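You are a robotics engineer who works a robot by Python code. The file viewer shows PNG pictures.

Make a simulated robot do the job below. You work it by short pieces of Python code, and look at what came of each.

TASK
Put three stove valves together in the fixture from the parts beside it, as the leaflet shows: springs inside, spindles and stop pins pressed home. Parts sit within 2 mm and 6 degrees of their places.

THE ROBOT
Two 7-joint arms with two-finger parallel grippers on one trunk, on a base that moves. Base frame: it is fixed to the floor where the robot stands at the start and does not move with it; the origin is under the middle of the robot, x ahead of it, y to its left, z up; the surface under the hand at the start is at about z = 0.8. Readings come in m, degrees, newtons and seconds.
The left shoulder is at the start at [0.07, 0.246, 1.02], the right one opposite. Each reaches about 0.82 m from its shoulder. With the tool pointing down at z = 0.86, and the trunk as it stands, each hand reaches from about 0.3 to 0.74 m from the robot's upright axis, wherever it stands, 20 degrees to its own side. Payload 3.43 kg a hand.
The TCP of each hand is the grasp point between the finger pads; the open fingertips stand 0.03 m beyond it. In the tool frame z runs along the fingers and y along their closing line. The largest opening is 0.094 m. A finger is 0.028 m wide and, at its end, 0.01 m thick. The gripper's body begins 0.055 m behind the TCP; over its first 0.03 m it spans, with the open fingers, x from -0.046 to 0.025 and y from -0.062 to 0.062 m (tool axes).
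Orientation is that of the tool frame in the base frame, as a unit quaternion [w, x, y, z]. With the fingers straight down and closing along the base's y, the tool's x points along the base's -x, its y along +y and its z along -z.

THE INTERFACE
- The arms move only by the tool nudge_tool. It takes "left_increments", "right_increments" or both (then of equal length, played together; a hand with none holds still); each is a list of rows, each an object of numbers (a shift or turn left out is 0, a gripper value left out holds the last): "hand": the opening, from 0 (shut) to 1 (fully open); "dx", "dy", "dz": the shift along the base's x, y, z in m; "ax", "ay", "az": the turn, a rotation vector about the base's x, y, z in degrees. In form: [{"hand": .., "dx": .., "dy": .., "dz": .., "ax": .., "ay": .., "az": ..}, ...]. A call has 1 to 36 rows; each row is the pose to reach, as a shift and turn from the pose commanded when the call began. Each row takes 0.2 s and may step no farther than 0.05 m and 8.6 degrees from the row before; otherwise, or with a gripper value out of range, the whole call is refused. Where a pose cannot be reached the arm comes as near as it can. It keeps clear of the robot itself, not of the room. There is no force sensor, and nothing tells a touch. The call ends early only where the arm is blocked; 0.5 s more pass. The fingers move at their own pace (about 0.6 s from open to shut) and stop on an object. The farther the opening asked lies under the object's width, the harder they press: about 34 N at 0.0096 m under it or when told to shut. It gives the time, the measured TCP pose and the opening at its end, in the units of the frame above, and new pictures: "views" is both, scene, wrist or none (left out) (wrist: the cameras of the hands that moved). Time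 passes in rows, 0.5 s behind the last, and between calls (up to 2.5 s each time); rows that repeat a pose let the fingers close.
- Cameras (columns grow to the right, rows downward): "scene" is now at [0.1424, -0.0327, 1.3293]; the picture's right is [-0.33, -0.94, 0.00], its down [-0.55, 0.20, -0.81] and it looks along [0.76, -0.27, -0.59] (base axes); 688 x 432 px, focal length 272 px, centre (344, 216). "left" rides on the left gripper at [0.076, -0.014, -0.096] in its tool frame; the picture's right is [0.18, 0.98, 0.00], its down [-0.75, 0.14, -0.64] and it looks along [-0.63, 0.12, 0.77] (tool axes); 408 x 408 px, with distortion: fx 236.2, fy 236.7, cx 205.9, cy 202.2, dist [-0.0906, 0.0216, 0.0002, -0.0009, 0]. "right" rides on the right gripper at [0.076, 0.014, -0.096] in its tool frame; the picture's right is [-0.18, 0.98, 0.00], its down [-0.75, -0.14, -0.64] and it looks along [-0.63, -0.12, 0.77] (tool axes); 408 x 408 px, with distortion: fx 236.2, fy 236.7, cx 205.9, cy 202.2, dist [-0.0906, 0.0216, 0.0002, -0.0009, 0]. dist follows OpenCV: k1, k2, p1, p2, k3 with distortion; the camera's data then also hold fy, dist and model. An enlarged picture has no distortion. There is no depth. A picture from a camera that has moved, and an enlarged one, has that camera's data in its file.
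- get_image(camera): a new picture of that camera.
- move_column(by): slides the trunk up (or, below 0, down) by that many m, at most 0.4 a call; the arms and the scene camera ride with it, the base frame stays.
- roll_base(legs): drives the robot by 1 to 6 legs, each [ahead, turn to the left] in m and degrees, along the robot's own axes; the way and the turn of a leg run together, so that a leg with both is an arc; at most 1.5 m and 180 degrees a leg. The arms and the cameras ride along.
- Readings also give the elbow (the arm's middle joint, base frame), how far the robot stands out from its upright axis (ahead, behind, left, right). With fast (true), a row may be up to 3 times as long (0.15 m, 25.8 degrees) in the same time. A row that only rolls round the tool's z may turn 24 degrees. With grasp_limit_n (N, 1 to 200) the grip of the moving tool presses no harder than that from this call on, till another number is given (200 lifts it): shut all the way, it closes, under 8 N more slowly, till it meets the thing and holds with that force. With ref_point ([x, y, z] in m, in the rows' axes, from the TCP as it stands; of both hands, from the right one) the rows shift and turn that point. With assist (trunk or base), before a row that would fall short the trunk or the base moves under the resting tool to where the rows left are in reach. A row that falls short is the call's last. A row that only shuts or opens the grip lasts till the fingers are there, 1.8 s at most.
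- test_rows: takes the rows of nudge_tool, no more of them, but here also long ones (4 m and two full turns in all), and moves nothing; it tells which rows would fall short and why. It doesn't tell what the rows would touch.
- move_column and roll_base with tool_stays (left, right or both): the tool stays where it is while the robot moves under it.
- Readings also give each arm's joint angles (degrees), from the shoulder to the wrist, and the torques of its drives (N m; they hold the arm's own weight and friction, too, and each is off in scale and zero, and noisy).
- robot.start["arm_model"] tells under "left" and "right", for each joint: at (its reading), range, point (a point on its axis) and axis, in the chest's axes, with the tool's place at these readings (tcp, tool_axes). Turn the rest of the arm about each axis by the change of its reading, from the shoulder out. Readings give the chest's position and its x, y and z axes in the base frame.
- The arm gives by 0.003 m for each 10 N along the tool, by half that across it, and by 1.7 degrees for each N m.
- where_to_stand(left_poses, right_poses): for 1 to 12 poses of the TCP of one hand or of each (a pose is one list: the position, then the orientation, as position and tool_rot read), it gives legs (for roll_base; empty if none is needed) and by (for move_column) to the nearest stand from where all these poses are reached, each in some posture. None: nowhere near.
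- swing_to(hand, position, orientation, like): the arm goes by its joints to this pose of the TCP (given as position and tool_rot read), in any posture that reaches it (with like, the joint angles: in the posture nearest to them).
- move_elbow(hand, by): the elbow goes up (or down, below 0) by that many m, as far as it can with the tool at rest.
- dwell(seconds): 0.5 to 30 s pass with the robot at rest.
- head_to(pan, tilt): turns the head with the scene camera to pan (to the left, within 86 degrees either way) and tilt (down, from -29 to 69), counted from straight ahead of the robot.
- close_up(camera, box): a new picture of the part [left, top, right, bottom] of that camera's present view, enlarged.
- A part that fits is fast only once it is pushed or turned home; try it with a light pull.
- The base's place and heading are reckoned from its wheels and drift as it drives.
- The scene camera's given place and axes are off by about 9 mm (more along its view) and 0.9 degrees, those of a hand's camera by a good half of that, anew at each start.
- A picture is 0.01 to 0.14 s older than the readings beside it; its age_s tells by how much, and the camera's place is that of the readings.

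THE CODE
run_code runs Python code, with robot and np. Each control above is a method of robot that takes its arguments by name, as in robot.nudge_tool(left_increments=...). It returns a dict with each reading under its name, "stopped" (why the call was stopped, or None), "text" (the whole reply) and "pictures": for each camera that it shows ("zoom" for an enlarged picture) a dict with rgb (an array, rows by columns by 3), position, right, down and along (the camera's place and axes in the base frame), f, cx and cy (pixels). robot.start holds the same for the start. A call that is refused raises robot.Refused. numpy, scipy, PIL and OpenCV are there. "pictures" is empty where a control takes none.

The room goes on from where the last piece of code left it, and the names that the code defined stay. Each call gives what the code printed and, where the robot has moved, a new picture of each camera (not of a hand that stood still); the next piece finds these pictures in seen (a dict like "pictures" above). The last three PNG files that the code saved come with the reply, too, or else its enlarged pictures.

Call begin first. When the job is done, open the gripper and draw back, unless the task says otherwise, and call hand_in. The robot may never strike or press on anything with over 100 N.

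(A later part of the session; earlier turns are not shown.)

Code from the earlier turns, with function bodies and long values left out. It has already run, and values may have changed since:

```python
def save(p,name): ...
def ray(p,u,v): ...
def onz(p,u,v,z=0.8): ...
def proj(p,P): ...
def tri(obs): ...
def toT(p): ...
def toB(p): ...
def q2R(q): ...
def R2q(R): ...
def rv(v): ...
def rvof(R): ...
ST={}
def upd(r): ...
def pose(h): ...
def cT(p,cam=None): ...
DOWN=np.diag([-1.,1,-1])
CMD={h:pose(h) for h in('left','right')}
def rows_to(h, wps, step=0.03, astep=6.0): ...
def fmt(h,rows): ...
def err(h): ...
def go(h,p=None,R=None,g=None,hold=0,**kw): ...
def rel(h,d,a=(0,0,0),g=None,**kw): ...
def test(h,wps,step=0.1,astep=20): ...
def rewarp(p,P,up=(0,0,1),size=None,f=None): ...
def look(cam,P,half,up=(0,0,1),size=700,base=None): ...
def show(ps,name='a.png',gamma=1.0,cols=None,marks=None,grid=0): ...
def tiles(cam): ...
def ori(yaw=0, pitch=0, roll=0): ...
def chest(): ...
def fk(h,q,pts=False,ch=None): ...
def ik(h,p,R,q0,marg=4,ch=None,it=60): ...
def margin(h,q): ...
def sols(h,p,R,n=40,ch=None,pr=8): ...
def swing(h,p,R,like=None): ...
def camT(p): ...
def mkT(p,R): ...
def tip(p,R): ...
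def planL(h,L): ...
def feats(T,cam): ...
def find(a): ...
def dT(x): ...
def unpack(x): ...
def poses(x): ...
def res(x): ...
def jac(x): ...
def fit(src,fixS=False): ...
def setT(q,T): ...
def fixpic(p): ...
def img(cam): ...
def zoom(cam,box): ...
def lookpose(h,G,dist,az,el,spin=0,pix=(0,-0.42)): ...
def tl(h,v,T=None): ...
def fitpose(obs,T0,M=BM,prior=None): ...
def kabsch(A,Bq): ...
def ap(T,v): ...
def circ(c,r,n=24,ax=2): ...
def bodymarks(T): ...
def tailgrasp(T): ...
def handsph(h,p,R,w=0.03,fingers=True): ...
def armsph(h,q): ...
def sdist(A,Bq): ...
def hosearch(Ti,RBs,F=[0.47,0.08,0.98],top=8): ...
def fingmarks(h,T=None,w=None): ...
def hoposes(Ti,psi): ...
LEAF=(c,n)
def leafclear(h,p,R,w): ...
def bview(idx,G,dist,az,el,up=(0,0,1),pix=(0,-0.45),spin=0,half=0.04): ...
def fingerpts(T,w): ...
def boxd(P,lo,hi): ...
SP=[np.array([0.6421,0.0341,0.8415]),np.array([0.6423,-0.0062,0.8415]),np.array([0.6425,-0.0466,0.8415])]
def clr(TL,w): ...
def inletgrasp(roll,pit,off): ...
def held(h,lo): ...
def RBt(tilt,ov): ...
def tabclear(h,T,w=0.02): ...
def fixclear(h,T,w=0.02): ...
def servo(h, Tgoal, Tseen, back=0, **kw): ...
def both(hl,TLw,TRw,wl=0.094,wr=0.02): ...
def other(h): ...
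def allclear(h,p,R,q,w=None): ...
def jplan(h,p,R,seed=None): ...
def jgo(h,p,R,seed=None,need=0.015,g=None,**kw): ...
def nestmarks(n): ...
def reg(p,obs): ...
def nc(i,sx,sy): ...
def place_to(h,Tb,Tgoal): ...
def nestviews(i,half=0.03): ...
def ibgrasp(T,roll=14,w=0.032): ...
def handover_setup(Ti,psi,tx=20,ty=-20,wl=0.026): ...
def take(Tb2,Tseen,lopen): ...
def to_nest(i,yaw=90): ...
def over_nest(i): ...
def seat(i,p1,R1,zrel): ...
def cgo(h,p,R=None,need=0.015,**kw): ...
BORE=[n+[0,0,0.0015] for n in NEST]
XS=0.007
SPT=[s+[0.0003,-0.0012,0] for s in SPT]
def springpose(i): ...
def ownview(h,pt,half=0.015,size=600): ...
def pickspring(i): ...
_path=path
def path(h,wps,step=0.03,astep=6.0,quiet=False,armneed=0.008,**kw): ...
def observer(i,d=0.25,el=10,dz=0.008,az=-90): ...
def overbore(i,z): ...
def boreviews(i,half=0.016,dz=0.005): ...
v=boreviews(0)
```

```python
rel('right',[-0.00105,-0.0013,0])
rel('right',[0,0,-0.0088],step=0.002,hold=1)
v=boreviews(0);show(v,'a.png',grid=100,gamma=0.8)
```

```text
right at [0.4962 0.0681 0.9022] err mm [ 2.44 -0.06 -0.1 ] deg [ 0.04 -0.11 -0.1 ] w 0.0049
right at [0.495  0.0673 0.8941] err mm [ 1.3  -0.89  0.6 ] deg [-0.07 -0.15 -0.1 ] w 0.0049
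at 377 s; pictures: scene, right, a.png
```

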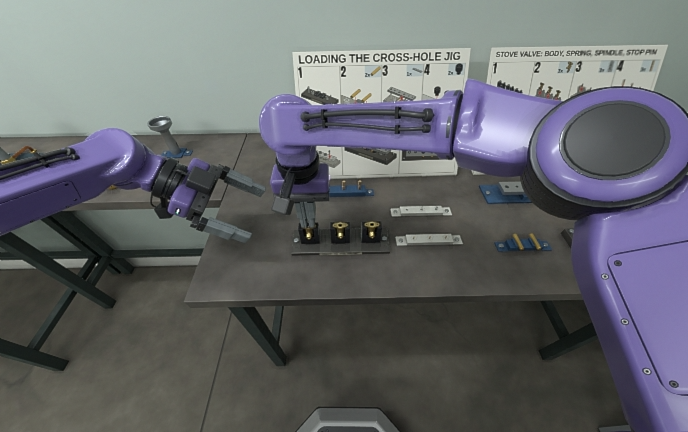

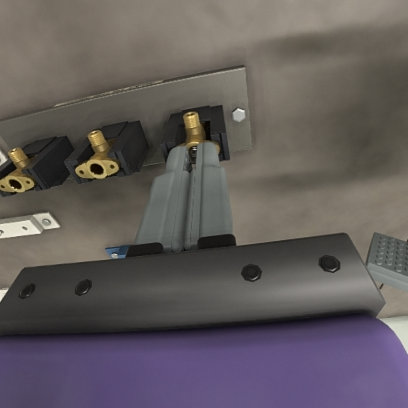

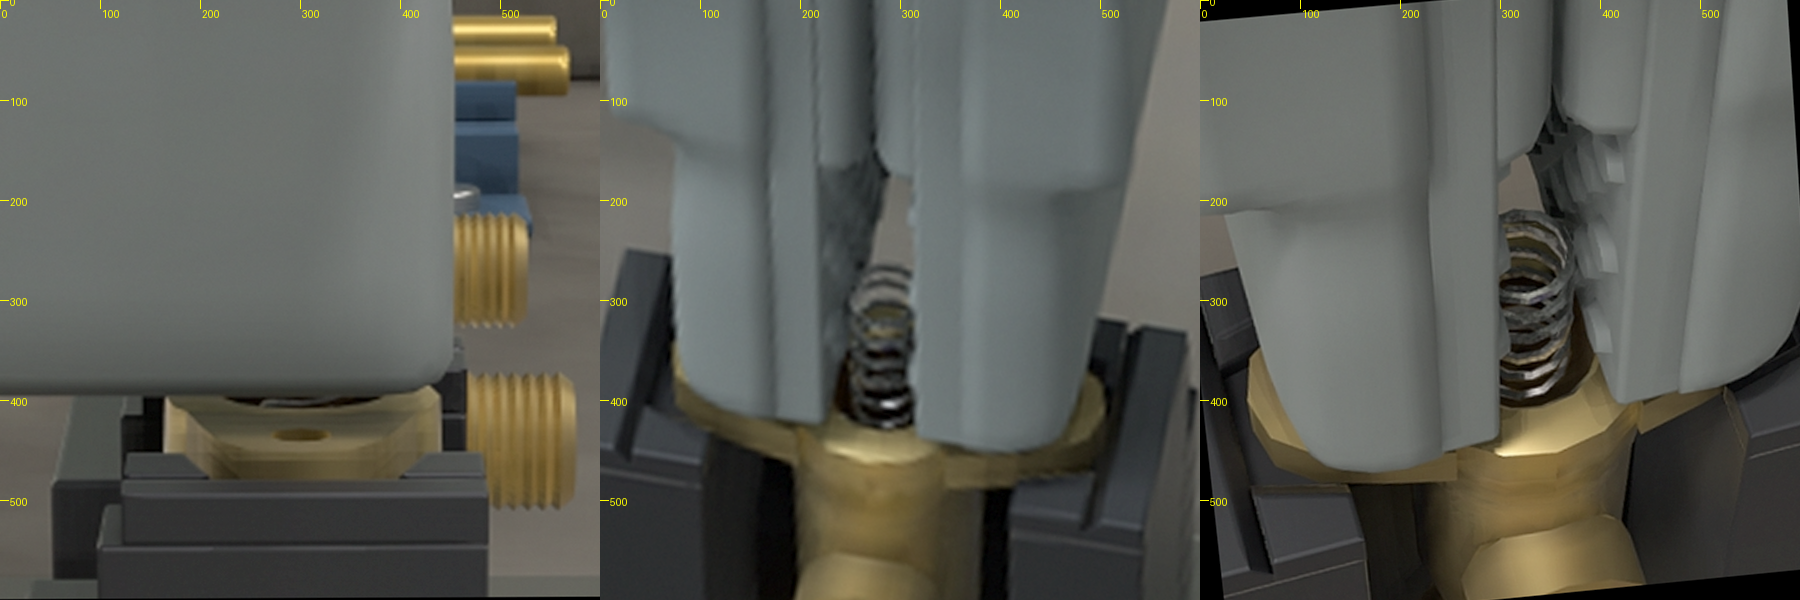

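```python
go('right',g=0.11,hold=3)
rel('right',[0,0,0.03],step=0.01)
def downbore(i,size=600):
    p,R=lookpose('right',BORE[i],0.18,0,89.9,0,(0,-0.55));go('right',p,R,hold=1)
    return look('right',BORE[i],0.012,up=(1,0,0),size=size)
a=downbore(0);show(a,'a.png',gamma=0.5,grid=100)
```

```text
right at [0.4954 0.0675 0.8938] err mm [ 1.67 -0.71  0.3 ] deg [-0.01  0.36  0.05] w 0.0097
right at [0.4949 0.0679 0.9232] err mm [ 1.14 -0.24 -0.3 ] deg [-0.01  0.36  0.05] w 0.0097
right at [0.5442 0.0623 0.9327] err mm [ 0.94 -0.91  0.7 ] deg [ 0.05  0.28 -0.07] w 0.0097
at 381 s; pictures: scene, right, a.png
```

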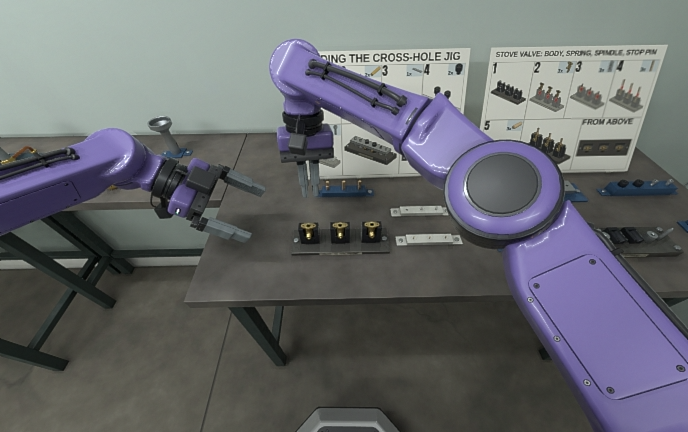

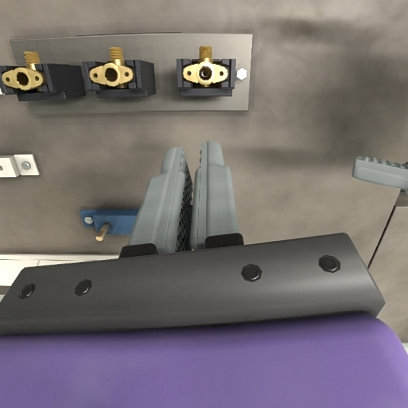

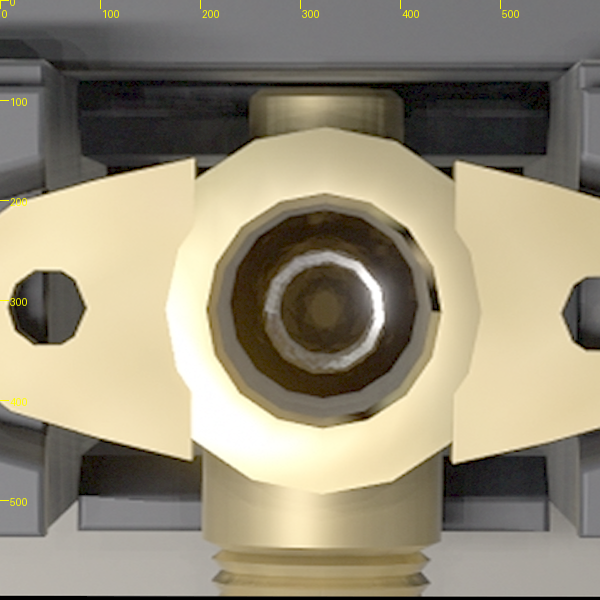

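```python
def tospring(i):
    go('right',springpose(i)*[1,1,0]+[0,0,0.93],DOWN,g=0.11)
    a=pickspring(i);T=a['tool'];show(a,'a.png',grid=100,gamma=0.8,marks=[tl('right',[XS,0.0003,0.024],T),tl('right',[XS,0.0003,0.033],T)])
SPT=[s+[0,0.0005,0.0005] for s in SPT]
tospring(1)
```

```text
right at [ 0.5824 -0.1918  0.9312] err mm [ 2.14 -0.2   1.2 ] deg [-0.04  0.11  0.16] w 0.0097
right at [ 0.5819 -0.1915  0.8532] err mm [1.66 0.05 0.66] deg [-0.04  0.11  0.16] w 0.0097
right at [ 0.5834 -0.1919  0.8433] err mm [ 3.13 -0.28  0.76] deg [-0.15  0.07  0.16] w 0.0097
at 386 s; pictures: scene, right, a.png
```

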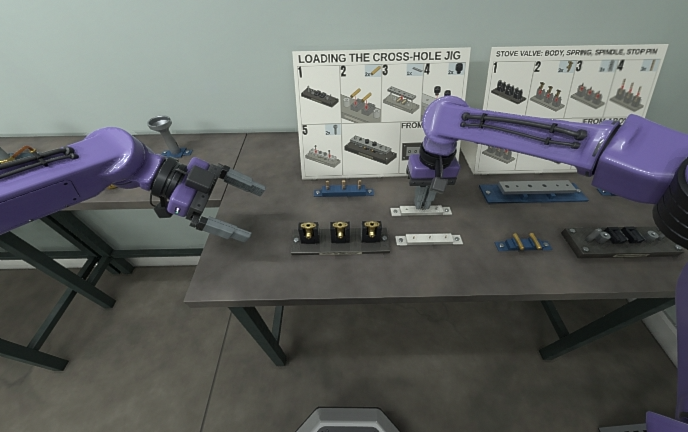

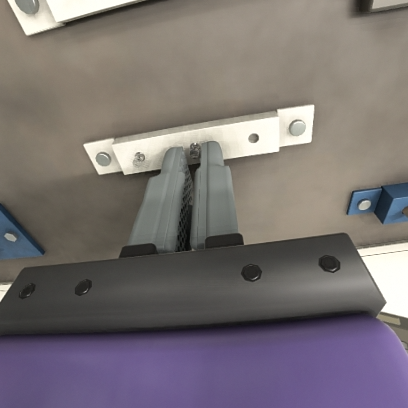

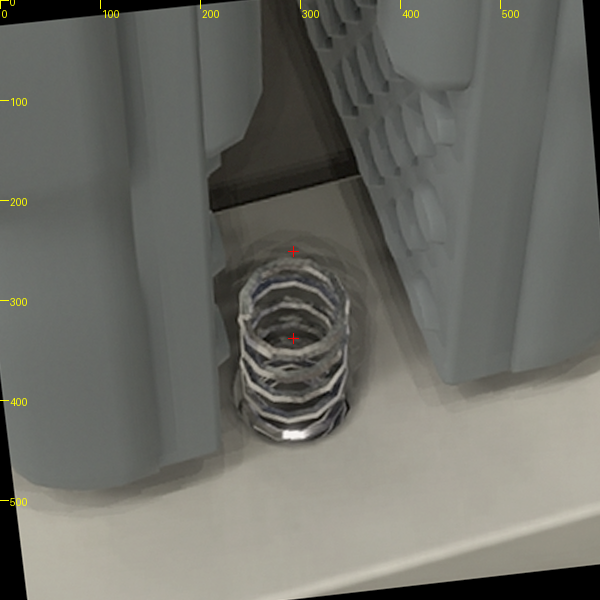

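```python
CMD['right']=(CMD['right'][0]+[0.0015,0,0.0012],CMD['right'][1])
SPT=[s+[-0.0003,0.0004,-0.0003] for s in SPT]
go('right',springpose(1),step=0.002,hold=1)
a=ownview('right',[XS,0,0.029]);T=a['tool'];show(a,'b.png',grid=100,gamma=0.8,marks=[tl('right',[XS,0.0003,0.024],T),tl('right',[XS,0.0003,0.033],T)])
def carryspring(i,off):
    go('right',g=0.008,hold=5,grasp_limit_n=8);held('right',0.004)
    rel('right',[0,0,0.02],step=0.004);held('right',0.004)
    path('right',[(CMD['right'][0]*[1,1,0]+[0,0,0.93],DOWN,None),(overbore(i,0.04)+off,DOWN,None),(overbore(i,0.009)+off,DOWN,None,1)],step=0.02);held('right',0.004)
    observer(i)
    v=boreviews(i);show(v,'a.png',grid=100,gamma=0.8)
carryspring(1,np.array([0.0003,-0.001,0]))
```

```text
right at [ 0.5793 -0.1919  0.8425] err mm [-0.62 -0.71  0.26] deg [-0.04  0.11  0.16] w 0.0097
right at [ 0.5798 -0.1917  0.8422] err mm [-0.11 -0.54 -0.04] deg [-0.04  0.11  0.16] w 0.0049
right at [ 0.5803 -0.1916  0.8617] err mm [ 0.4  -0.37 -0.54] deg [-0.04  0.11  0.16] w 0.0049
right at [0.496  0.0031 0.9008] err mm [ 0.91  0.52 -0.5 ] deg [0.22 0.08 0.05] w 0.0049
plan [118.  63.  60. 109. -15. -59. -63.] clear arm,table,fix,leaf,rack [0.035 0.079 0.049 0.182 0.117]
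left at [0.4853 0.1212 0.9233] err mm [ 1.57  0.24 -0.12] deg [ 0.19  0.34 -0.  ] w 0.0941
at 396 s; pictures: scene, right, left, b.png, a.png
```

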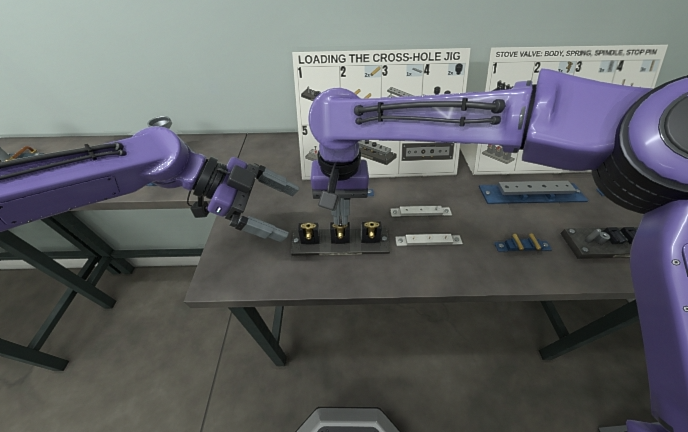

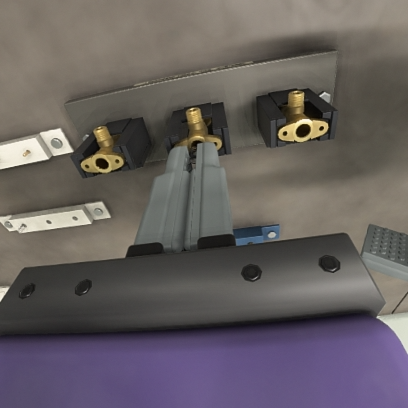

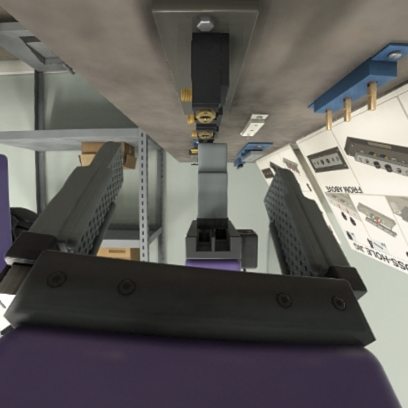

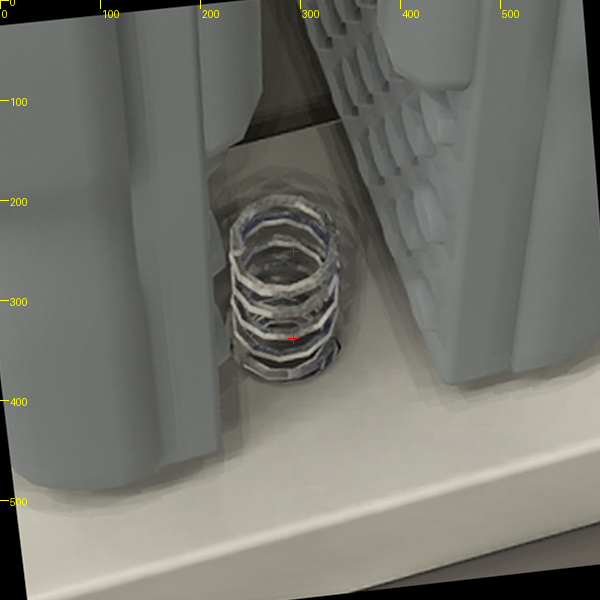

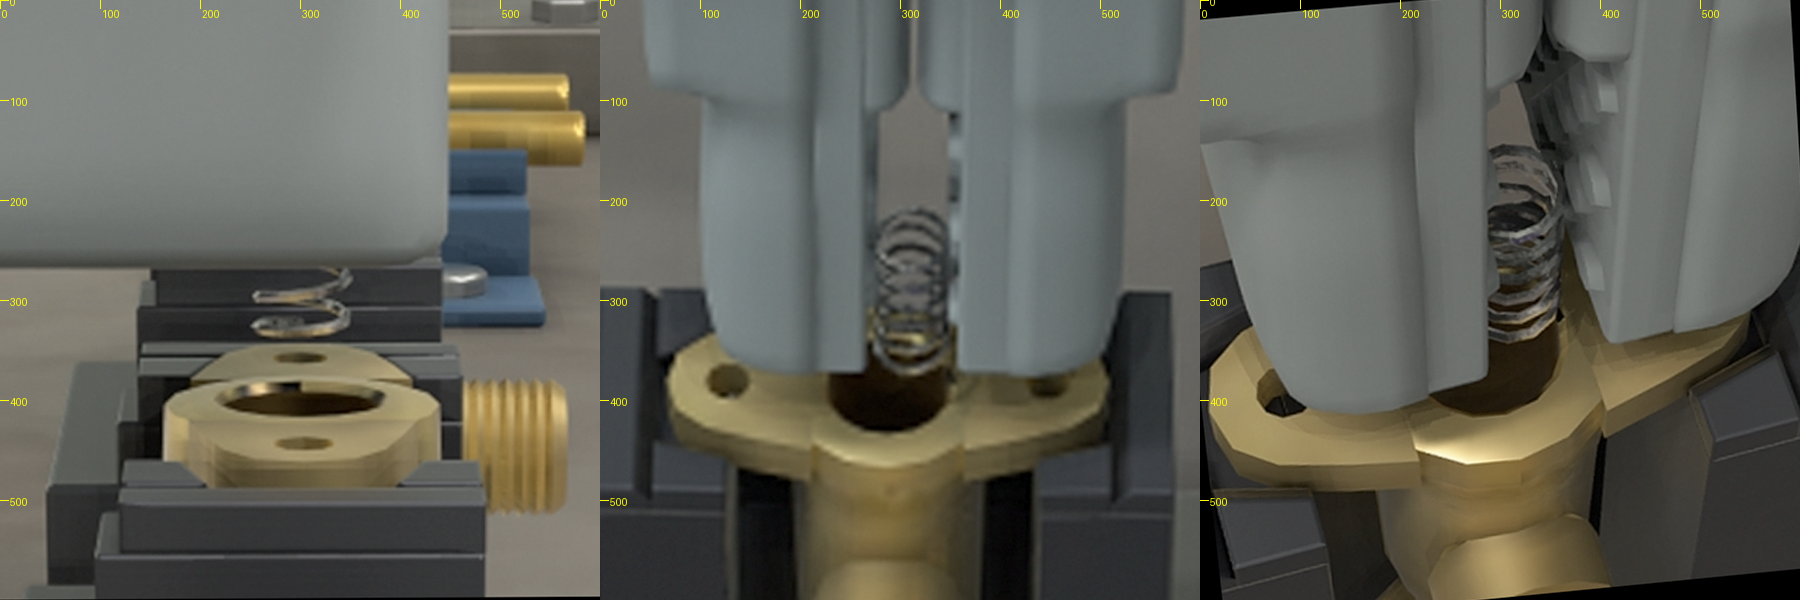

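```python
def dropspring(i,d,dz):
    rel('right',[d[0],d[1],0]);rel('right',[0,0,-dz],step=0.002,hold=1)
    v=boreviews(i)
    go('right',g=0.11,hold=3);rel('right',[0,0,0.03],step=0.01)
    a=downbore(i);a['rgb']=(255*(a['rgb']/255.)**0.65).astype('uint8');show([v[1],v[2],a],'a.png',grid=100,gamma=0.8)
dropspring(1,[0,0.00165],0.007)
```

```text
right at [0.4953 0.0031 0.9008] err mm [ 0.13 -1.13 -0.5 ] deg [0.22 0.08 0.05] w 0.0049
right at [0.4948 0.0033 0.8931] err mm [-0.36 -1.02 -1.2 ] deg [0.22 0.08 0.05] w 0.0049
right at [0.4954 0.0041 0.8929] err mm [ 0.27 -0.22 -1.4 ] deg [0.22 0.08 0.05] w 0.011
right at [0.4951 0.0044 0.9239] err mm [-0.05  0.16 -0.4 ] deg [0.22 0.08 0.05] w 0.0111
right at [ 0.5421 -0.0023  0.9304] err mm [-1.26  0.35 -1.6 ] deg [0.06 0.28 0.04] w 0.0111
at 401 s; pictures: scene, right, a.png
```

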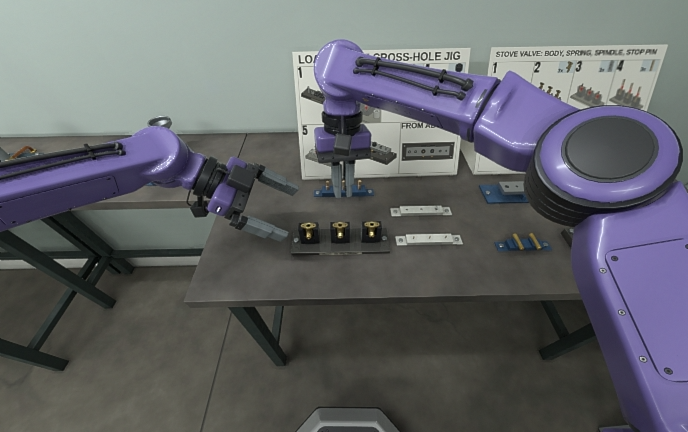

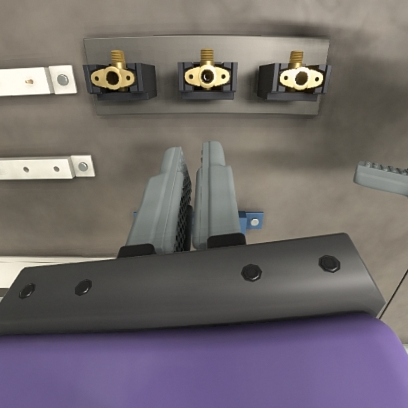

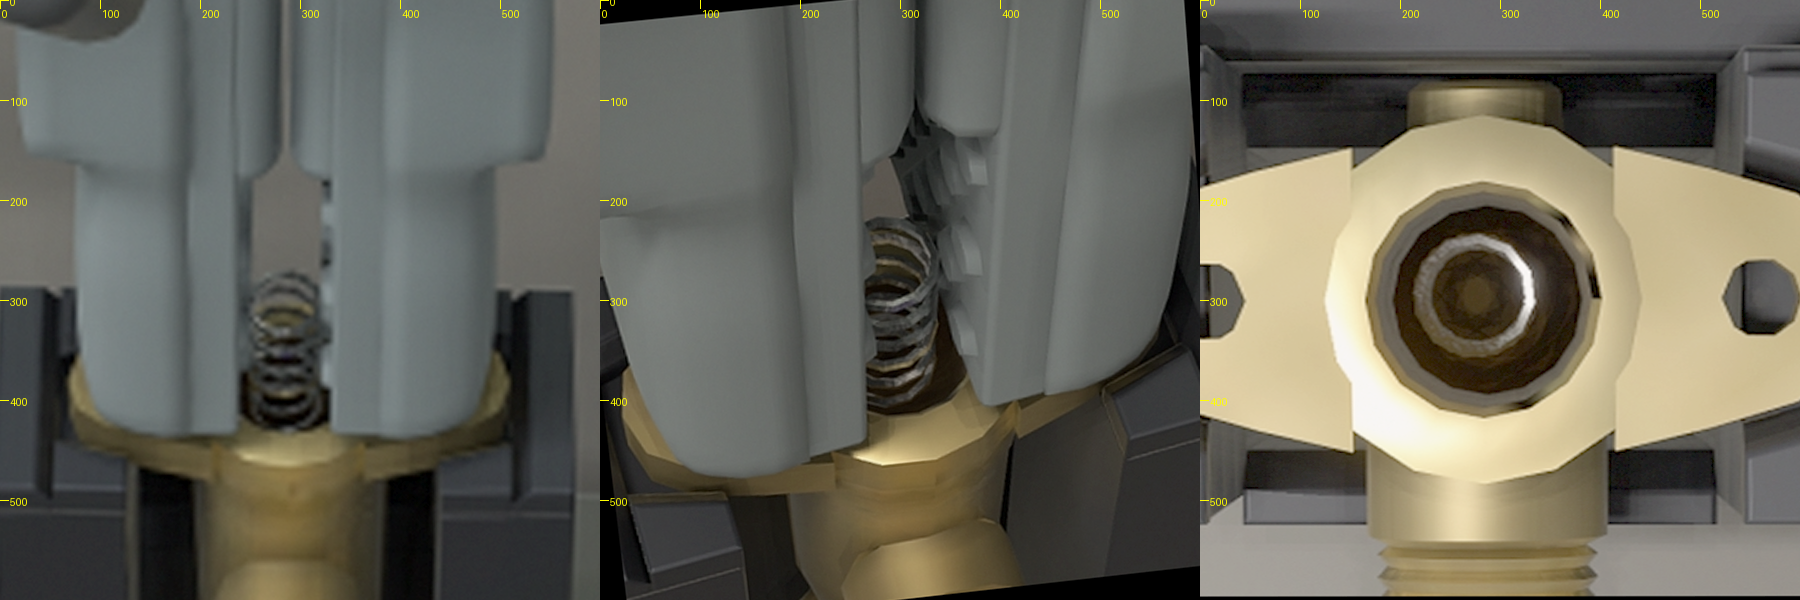

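```python
SPT[2]=SPT[2]+[0,0.0002,0]
tospring(2)
```

```text
right at [ 0.5795 -0.2269  0.9302] err mm [-0.37 -0.31  0.2 ] deg [ 0.19 -0.18  0.16] w 0.0111
right at [ 0.5791 -0.2276  0.8506] err mm [-0.79 -1.06 -1.85] deg [ 0.04 -0.11  0.16] w 0.0111
right at [ 0.5808 -0.2273  0.841 ] err mm [ 0.87 -0.69 -1.45] deg [ 0.04 -0.11  0.16] w 0.0111
at 406 s; pictures: scene, right, a.png
```

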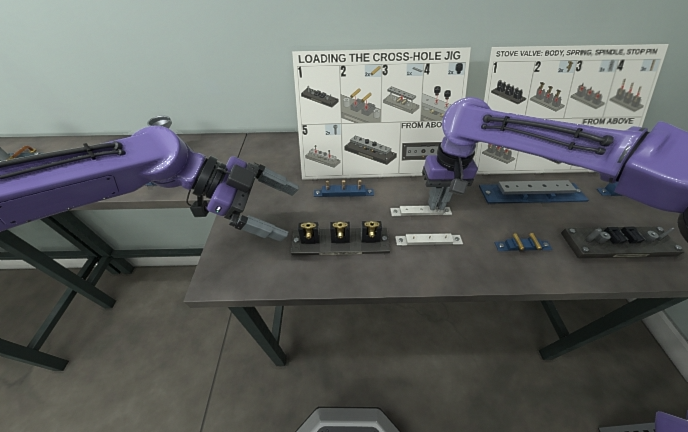

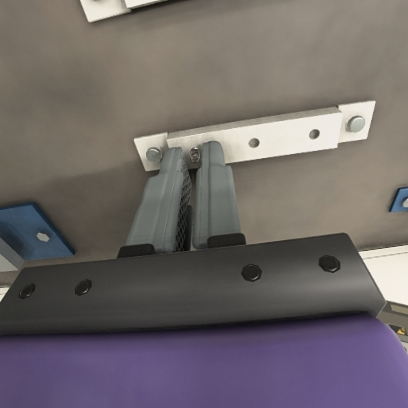

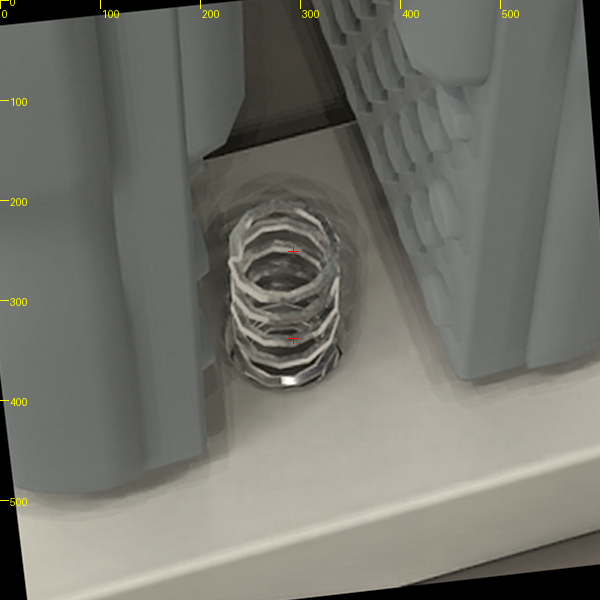

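```python
rel('right',[0,0.0003,0])
carryspring(2,np.array([0.0003,0.0003,0]))
```

```text
right at [ 0.5807 -0.2271  0.8409] err mm [ 0.74 -0.84 -1.55] deg [ 0.04 -0.11  0.16] w 0.0111
right at [ 0.5804 -0.227   0.8407] err mm [ 0.47 -0.68 -1.75] deg [ 0.08 -0.22  0.16] w 0.0049
right at [ 0.58   -0.2259  0.862 ] err mm [ 0.07  0.42 -0.45] deg [ 0.04 -0.11  0.16] w 0.0049
right at [ 0.4942 -0.0621  0.9013] err mm [-0.9  -0.38  0.  ] deg [ 0.04 -0.11  0.16] w 0.0049
plan [117.  53.  61. 110. -17. -49. -61.] clear arm,table,fix,leaf,rack [0.034 0.079 0.043 0.179 0.105]
left at [0.4848 0.0546 0.9224] err mm [ 1.15 -0.68 -1.02] deg [ 0.16 -0.28 -0.09] w 0.0941
at 415 s; pictures: scene, right, left, a.png
```

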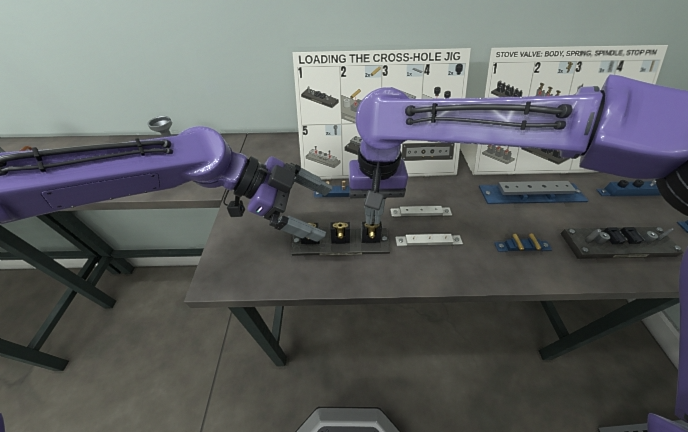

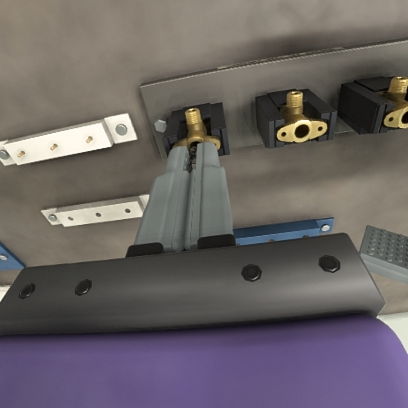

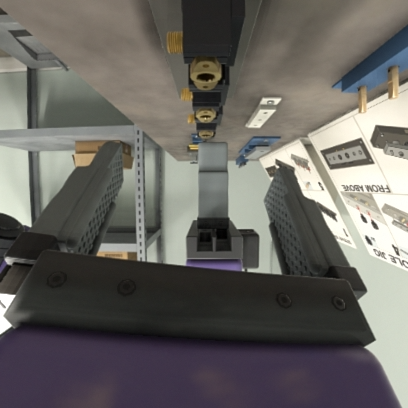

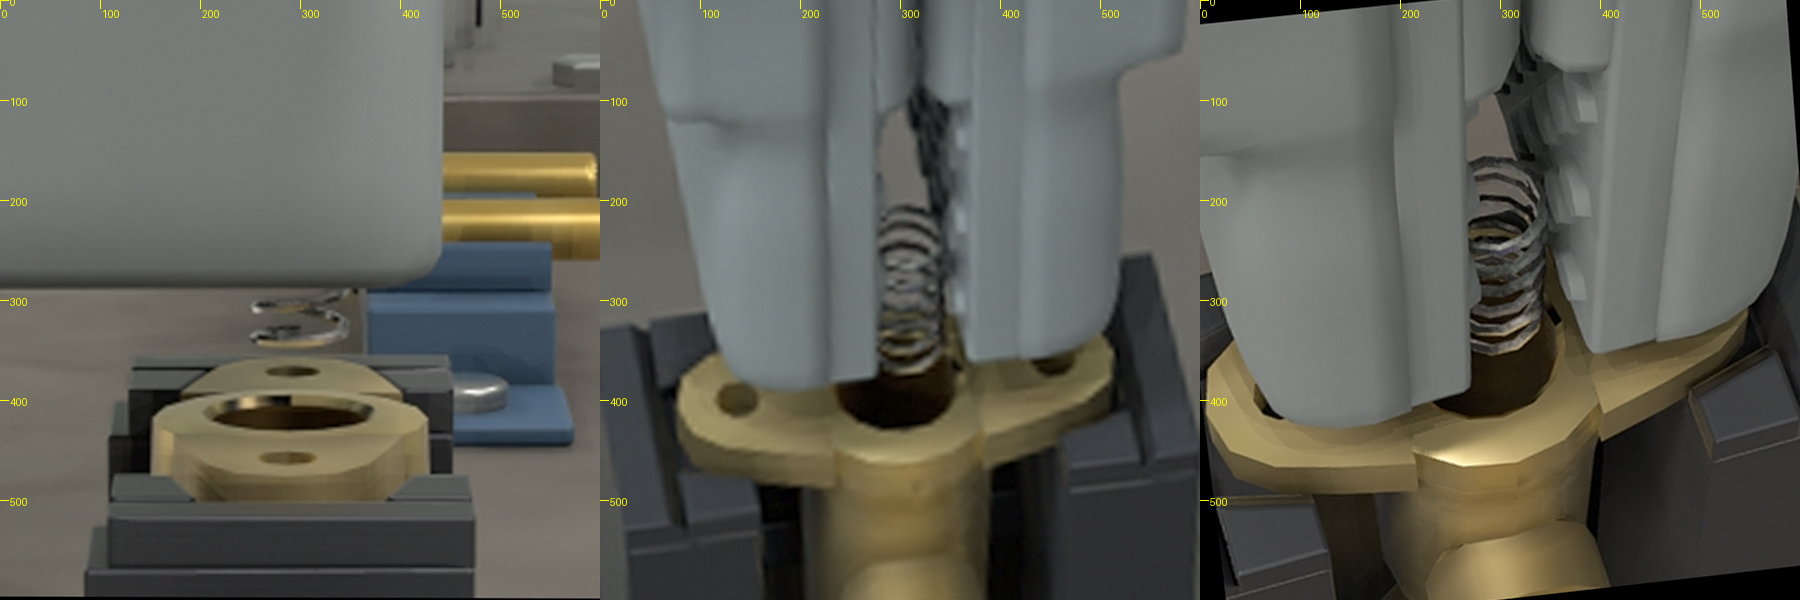

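```python
dropspring(2,[0.0005,0.0007],0.0068)
```

```text
right at [ 0.4943 -0.0625  0.9013] err mm [-1.29 -1.52  0.  ] deg [ 0.04 -0.11  0.16] w 0.0049
right at [ 0.4962 -0.0609  0.8946] err mm [0.61 0.1  0.1 ] deg [ 0.04 -0.11  0.16] w 0.0049
right at [ 0.4963 -0.0609  0.8943] err mm [ 0.69  0.17 -0.2 ] deg [ 0.04 -0.11  0.16] w 0.0107
right at [ 0.495  -0.0604  0.9236] err mm [-0.63  0.63 -0.9 ] deg [ 0.04 -0.11  0.16] w 0.0107
right at [ 0.5432 -0.0668  0.9314] err mm [-0.1   1.57 -0.6 ] deg [0.22 0.23 0.14] w 0.0107
at 420 s; pictures: scene, right, a.png
```

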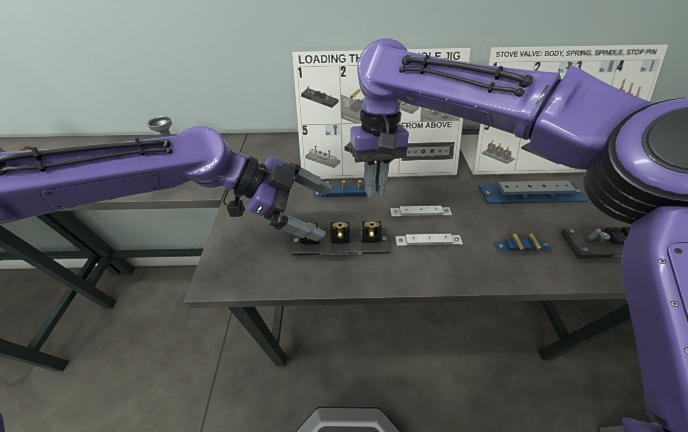

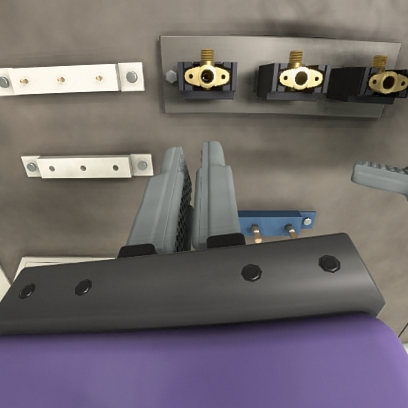

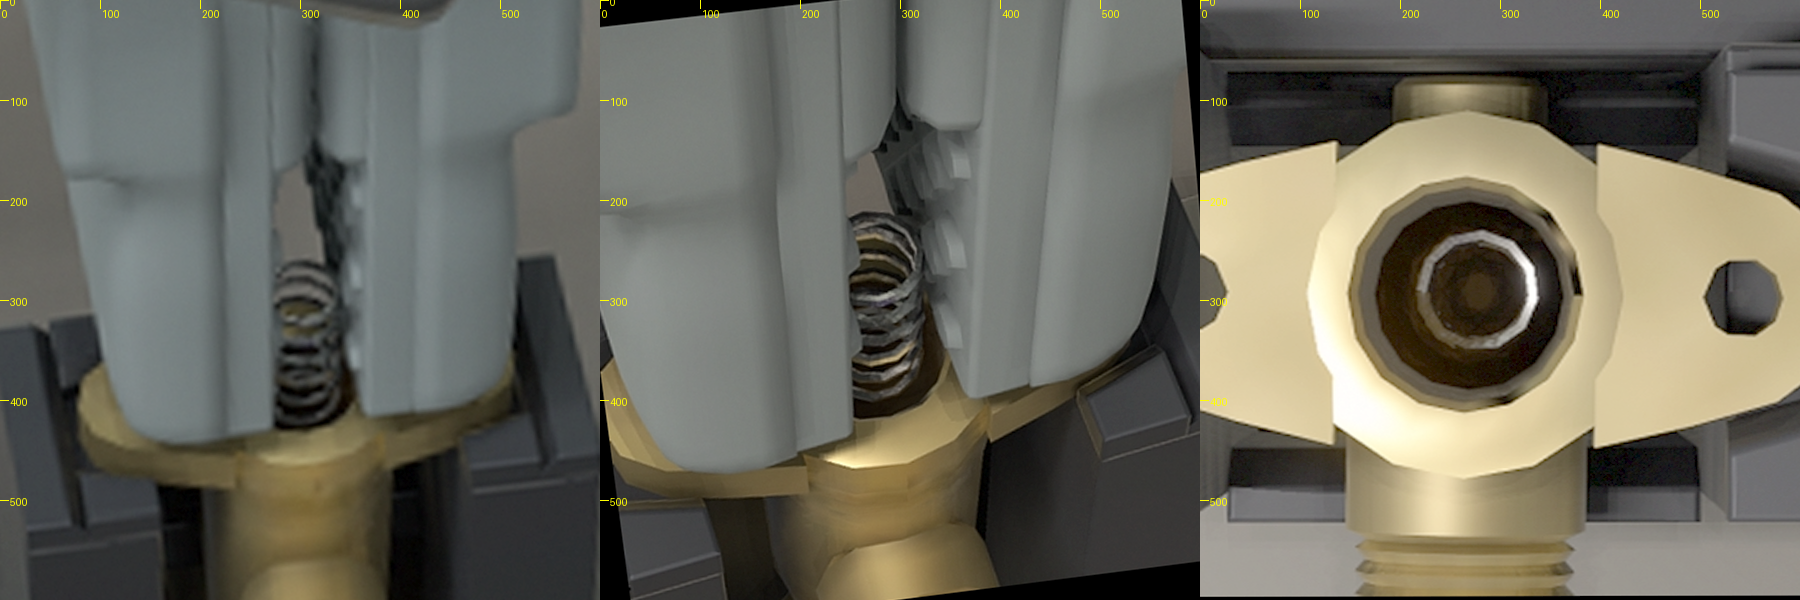

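```python
s=img('scene')
def onleaf(p,u,v):
    o,d=ray(p,u,v);return o+d*((LEAF[0]-o)@LEAF[1])/(d@LEAF[1])
LP=dict(fin=onleaf(s,546,147),top=onleaf(s,601,148),pin=onleaf(s,514,126),spi=onleaf(s,641,67),s5=onleaf(s,497,150));print(LP)
go('right',[0.5,-0.25,1.0],ori(0,20),g=1)
p,R=lookpose('right',LP['fin'],0.25,-20,35,0,(0,-0.3));jgo('right',p,R)
v=[look('right',LP['fin']+[0,0,0.005],0.04,size=900),look('right',LP['top'],0.035,size=900)]
show(v,'a.png',grid=100)
v=[look('right',LP['pin'],0.035,size=600),look('right',LP['s5'],0.045,size=600)]
show(v,'b.png',grid=100)
```

```text
{'fin': array([ 0.7396, -0.5509,  0.8634]), 'top': array([ 0.739 , -0.7033,  0.8576]), 'pin': array([ 0.7659, -0.4533,  0.9118]), 'spi': array([ 0.8369, -0.7462,  1.0255]), 's5': array([ 0.7351, -0.4186,  0.8596])}
right at [ 0.5012 -0.2493  0.9988] err mm [ 1.2   0.69 -1.2 ] deg [ 0.2  -0.3   0.14] w 0.094
plan [118.  55.  62.  62. -65. -76.  35.] clear arm,table,fix,leaf,rack [0.262 0.127 0.198 0.08  0.229]
right at [ 0.6545 -0.5258  0.9627] err mm [ 0.6   0.68 -1.03] deg [ 0.18  0.1  -0.07] w 0.094
at 425 s; pictures: scene, right, a.png, b.png
```

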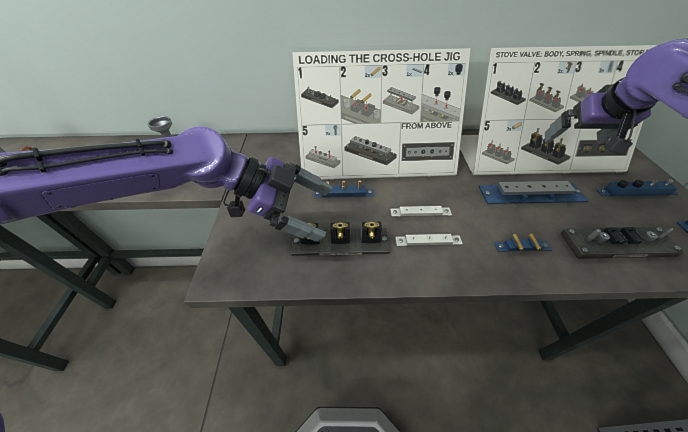

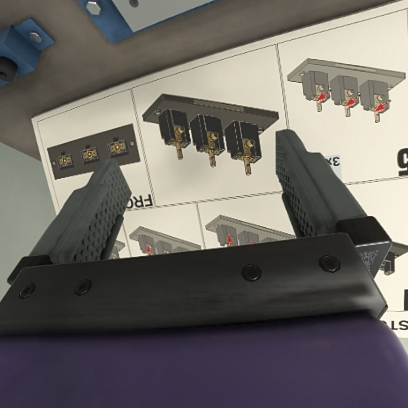

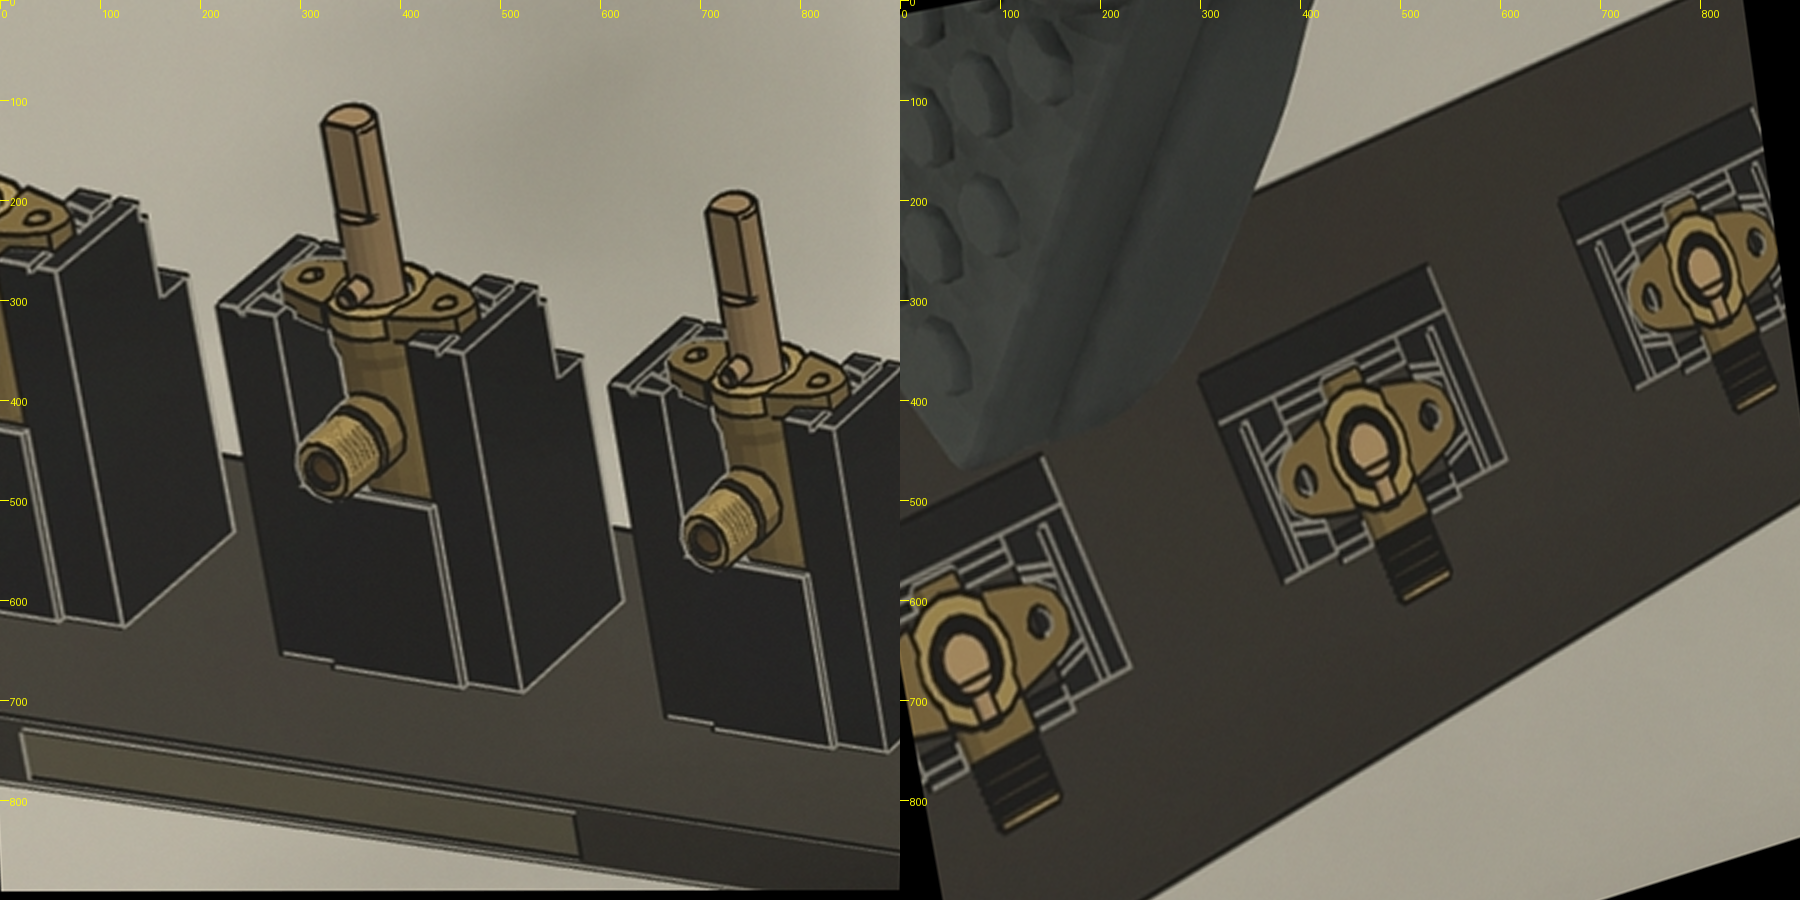

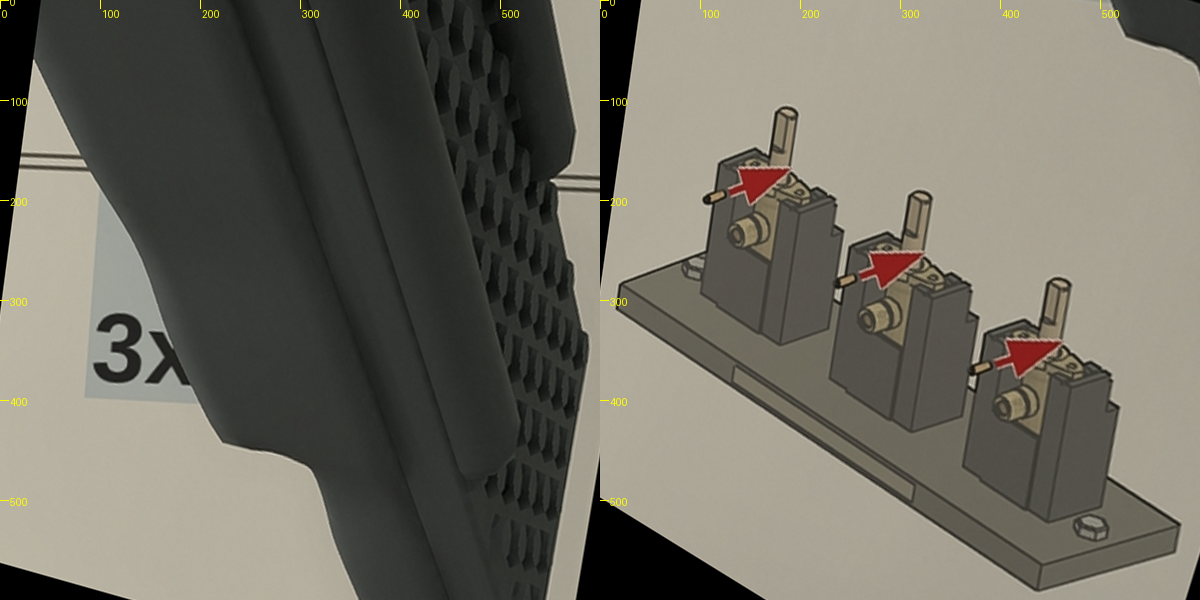

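```python
LEAFV=v
cgo('left',[0.47,0.24,0.97])
jgo('right',[0.52,-0.2,1.0],ori(0,20))
SPZ=[]
for i in range(3):
    p,R=lookpose('right',SP[i]-[0,0,0.012],0.18,0,35,0,(0,-0.4));jgo('right',p,R)
    SPZ.append(look('right',SP[i]-[0,0,0.012],0.017,size=620))
show(SPZ,'a.png',grid=50,marks=SP)
```

```text
clear [0.353 0.084 0.049 0.186 0.11 ]
left at [0.4708 0.2389 0.9702] err mm [ 0.82 -1.08  0.2 ] deg [ 0.18 -0.23  0.  ] w 0.0941
plan [132.  46.  66. 105. -49. -94.  81.] clear arm,table,fix,leaf,rack [0.338 0.15  0.122 0.097 0.179]
right at [ 0.5198 -0.1992  0.9985] err mm [-0.23  0.77 -1.5 ] deg [0.1  0.03 0.01] w 0.094
plan [115.   4.  64.  79. -78. -71.  87.] clear arm,table,fix,leaf,rack [0.107 0.063 0.035 0.082 0.032]
right at [0.6141 0.0283 0.8997] err mm [ 0.16  0.55 -0.49] deg [-0.05  0.   -0.17] w 0.094
plan [117.  11.  63.  86. -79. -70.  86.] clear arm,table,fix,leaf,rack [0.127 0.063 0.035 0.082 0.024]
right at [ 0.6148 -0.0114  0.8995] err mm [ 0.67  1.14 -0.69] deg [-0.   -0.1  -0.15] w 0.094
plan [117.  18.  62.  91. -82. -68.  85.] clear arm,table,fix,leaf,rack [0.166 0.062 0.035 0.082 0.023]
right at [ 0.6141 -0.0535  0.8993] err mm [-0.16 -0.62 -0.89] deg [-0.05  0.   -0.17] w 0.094
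at 436 s; pictures: scene, right, left, a.png
```

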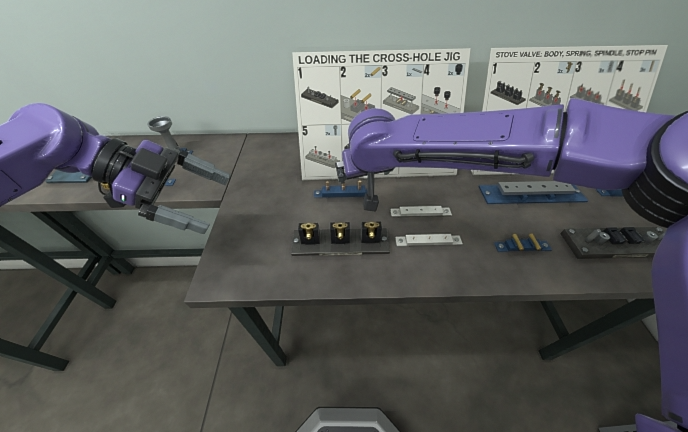

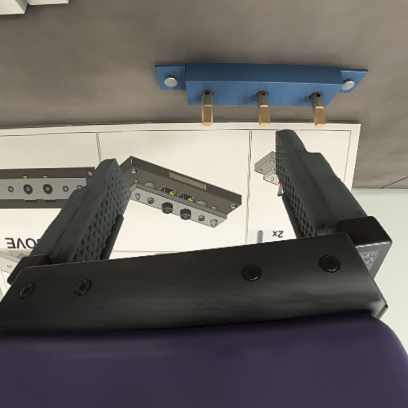

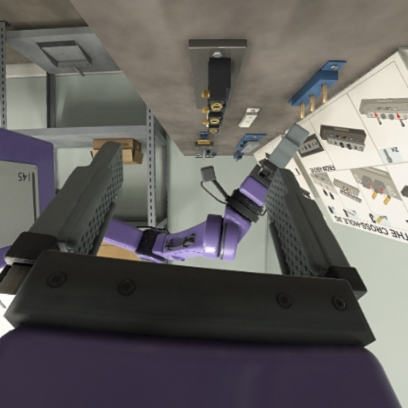

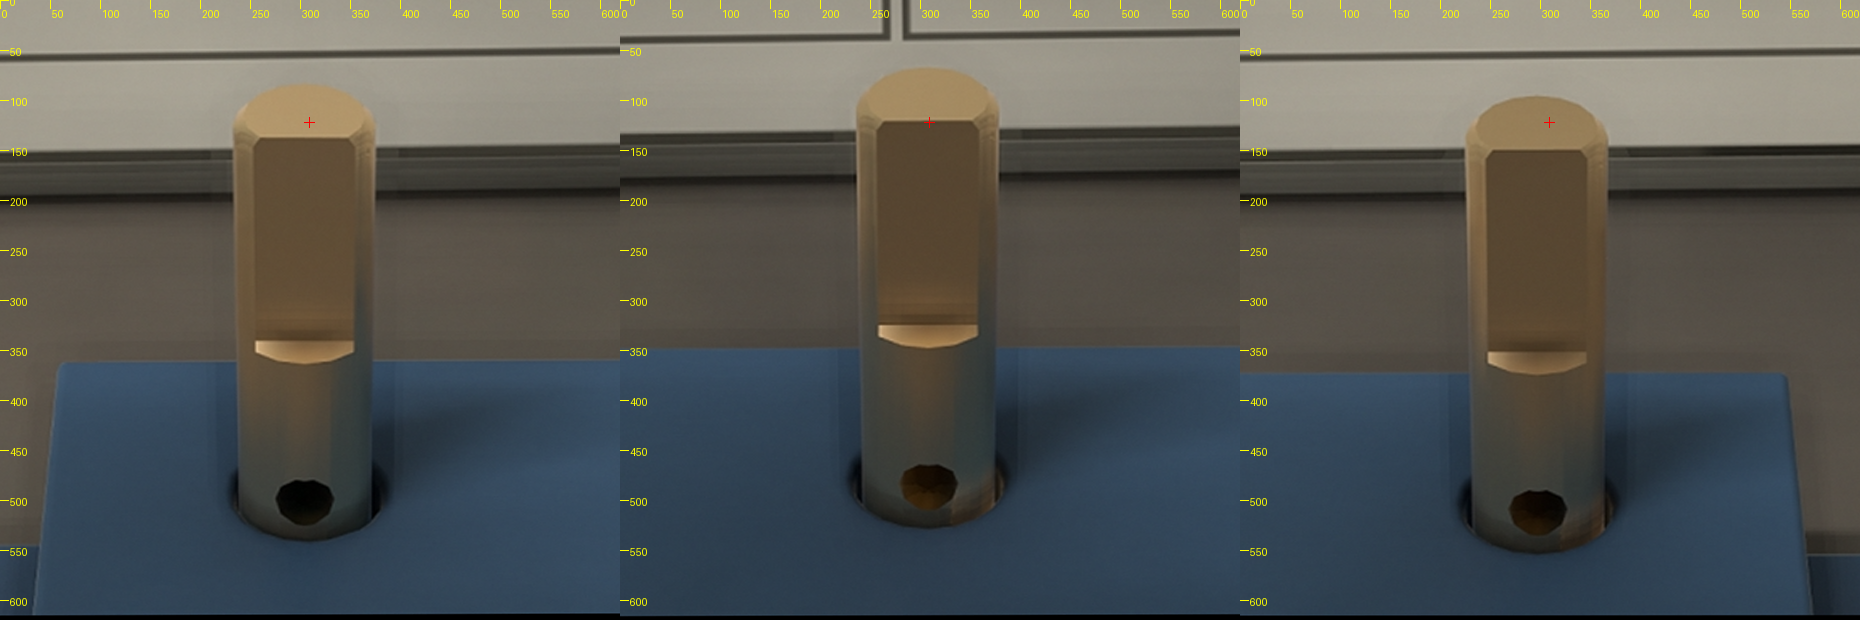

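```python
SP=[SP[0]+[0.0003,0.0002,0],SP[1]+[0.0003,0.0001,0],SP[2]+[0.0003,0.0005,0]]
RS=ori(0,12);GS=np.array([0.004,0.0003,0.03]) # pad point that meets the spindle 14 mm under its top
def spgrasp(i): return SP[i]-[0,0,0.014]-RS@GS
def tospindle(i):
    jgo('right',spgrasp(i)+[0,0,0.05],RS,g=0.15,need=0.012)
    go('right',spgrasp(i)+[0,0,0.02],hold=4)
    go('right',spgrasp(i),step=0.004,hold=1)
    a=ownview('right',[0.004,0,0.03],0.017);T=a['tool']
    c=tl('right',GS,T);show(a,'a.png',grid=100,gamma=0.8,marks=[[c+[0,0,0.014],c-[0,0,0.011]],circ(c+[0,0,0.014],0.0033),circ(c-[0,0,0.011],0.00375)])
tospindle(2)
```

```text
plan [110.   5.  67.  55. -43. -91.  71.] clear arm,table,fix,leaf,rack [0.19  0.063 0.053 0.066 0.021]
right at [ 0.6391 -0.0474  0.9059] err mm [-1.37 -0.98 -1.78] deg [-0.    0.13 -0.29] w 0.0639
right at [ 0.641  -0.0468  0.8764] err mm [ 0.52 -0.42 -1.28] deg [ 0.04  0.27 -0.07] w 0.0368
right at [ 0.6412 -0.0456  0.8564] err mm [ 0.77  0.84 -1.28] deg [-0.03  0.12 -0.08] w 0.0158
at 441 s; pictures: scene, right, a.png
```

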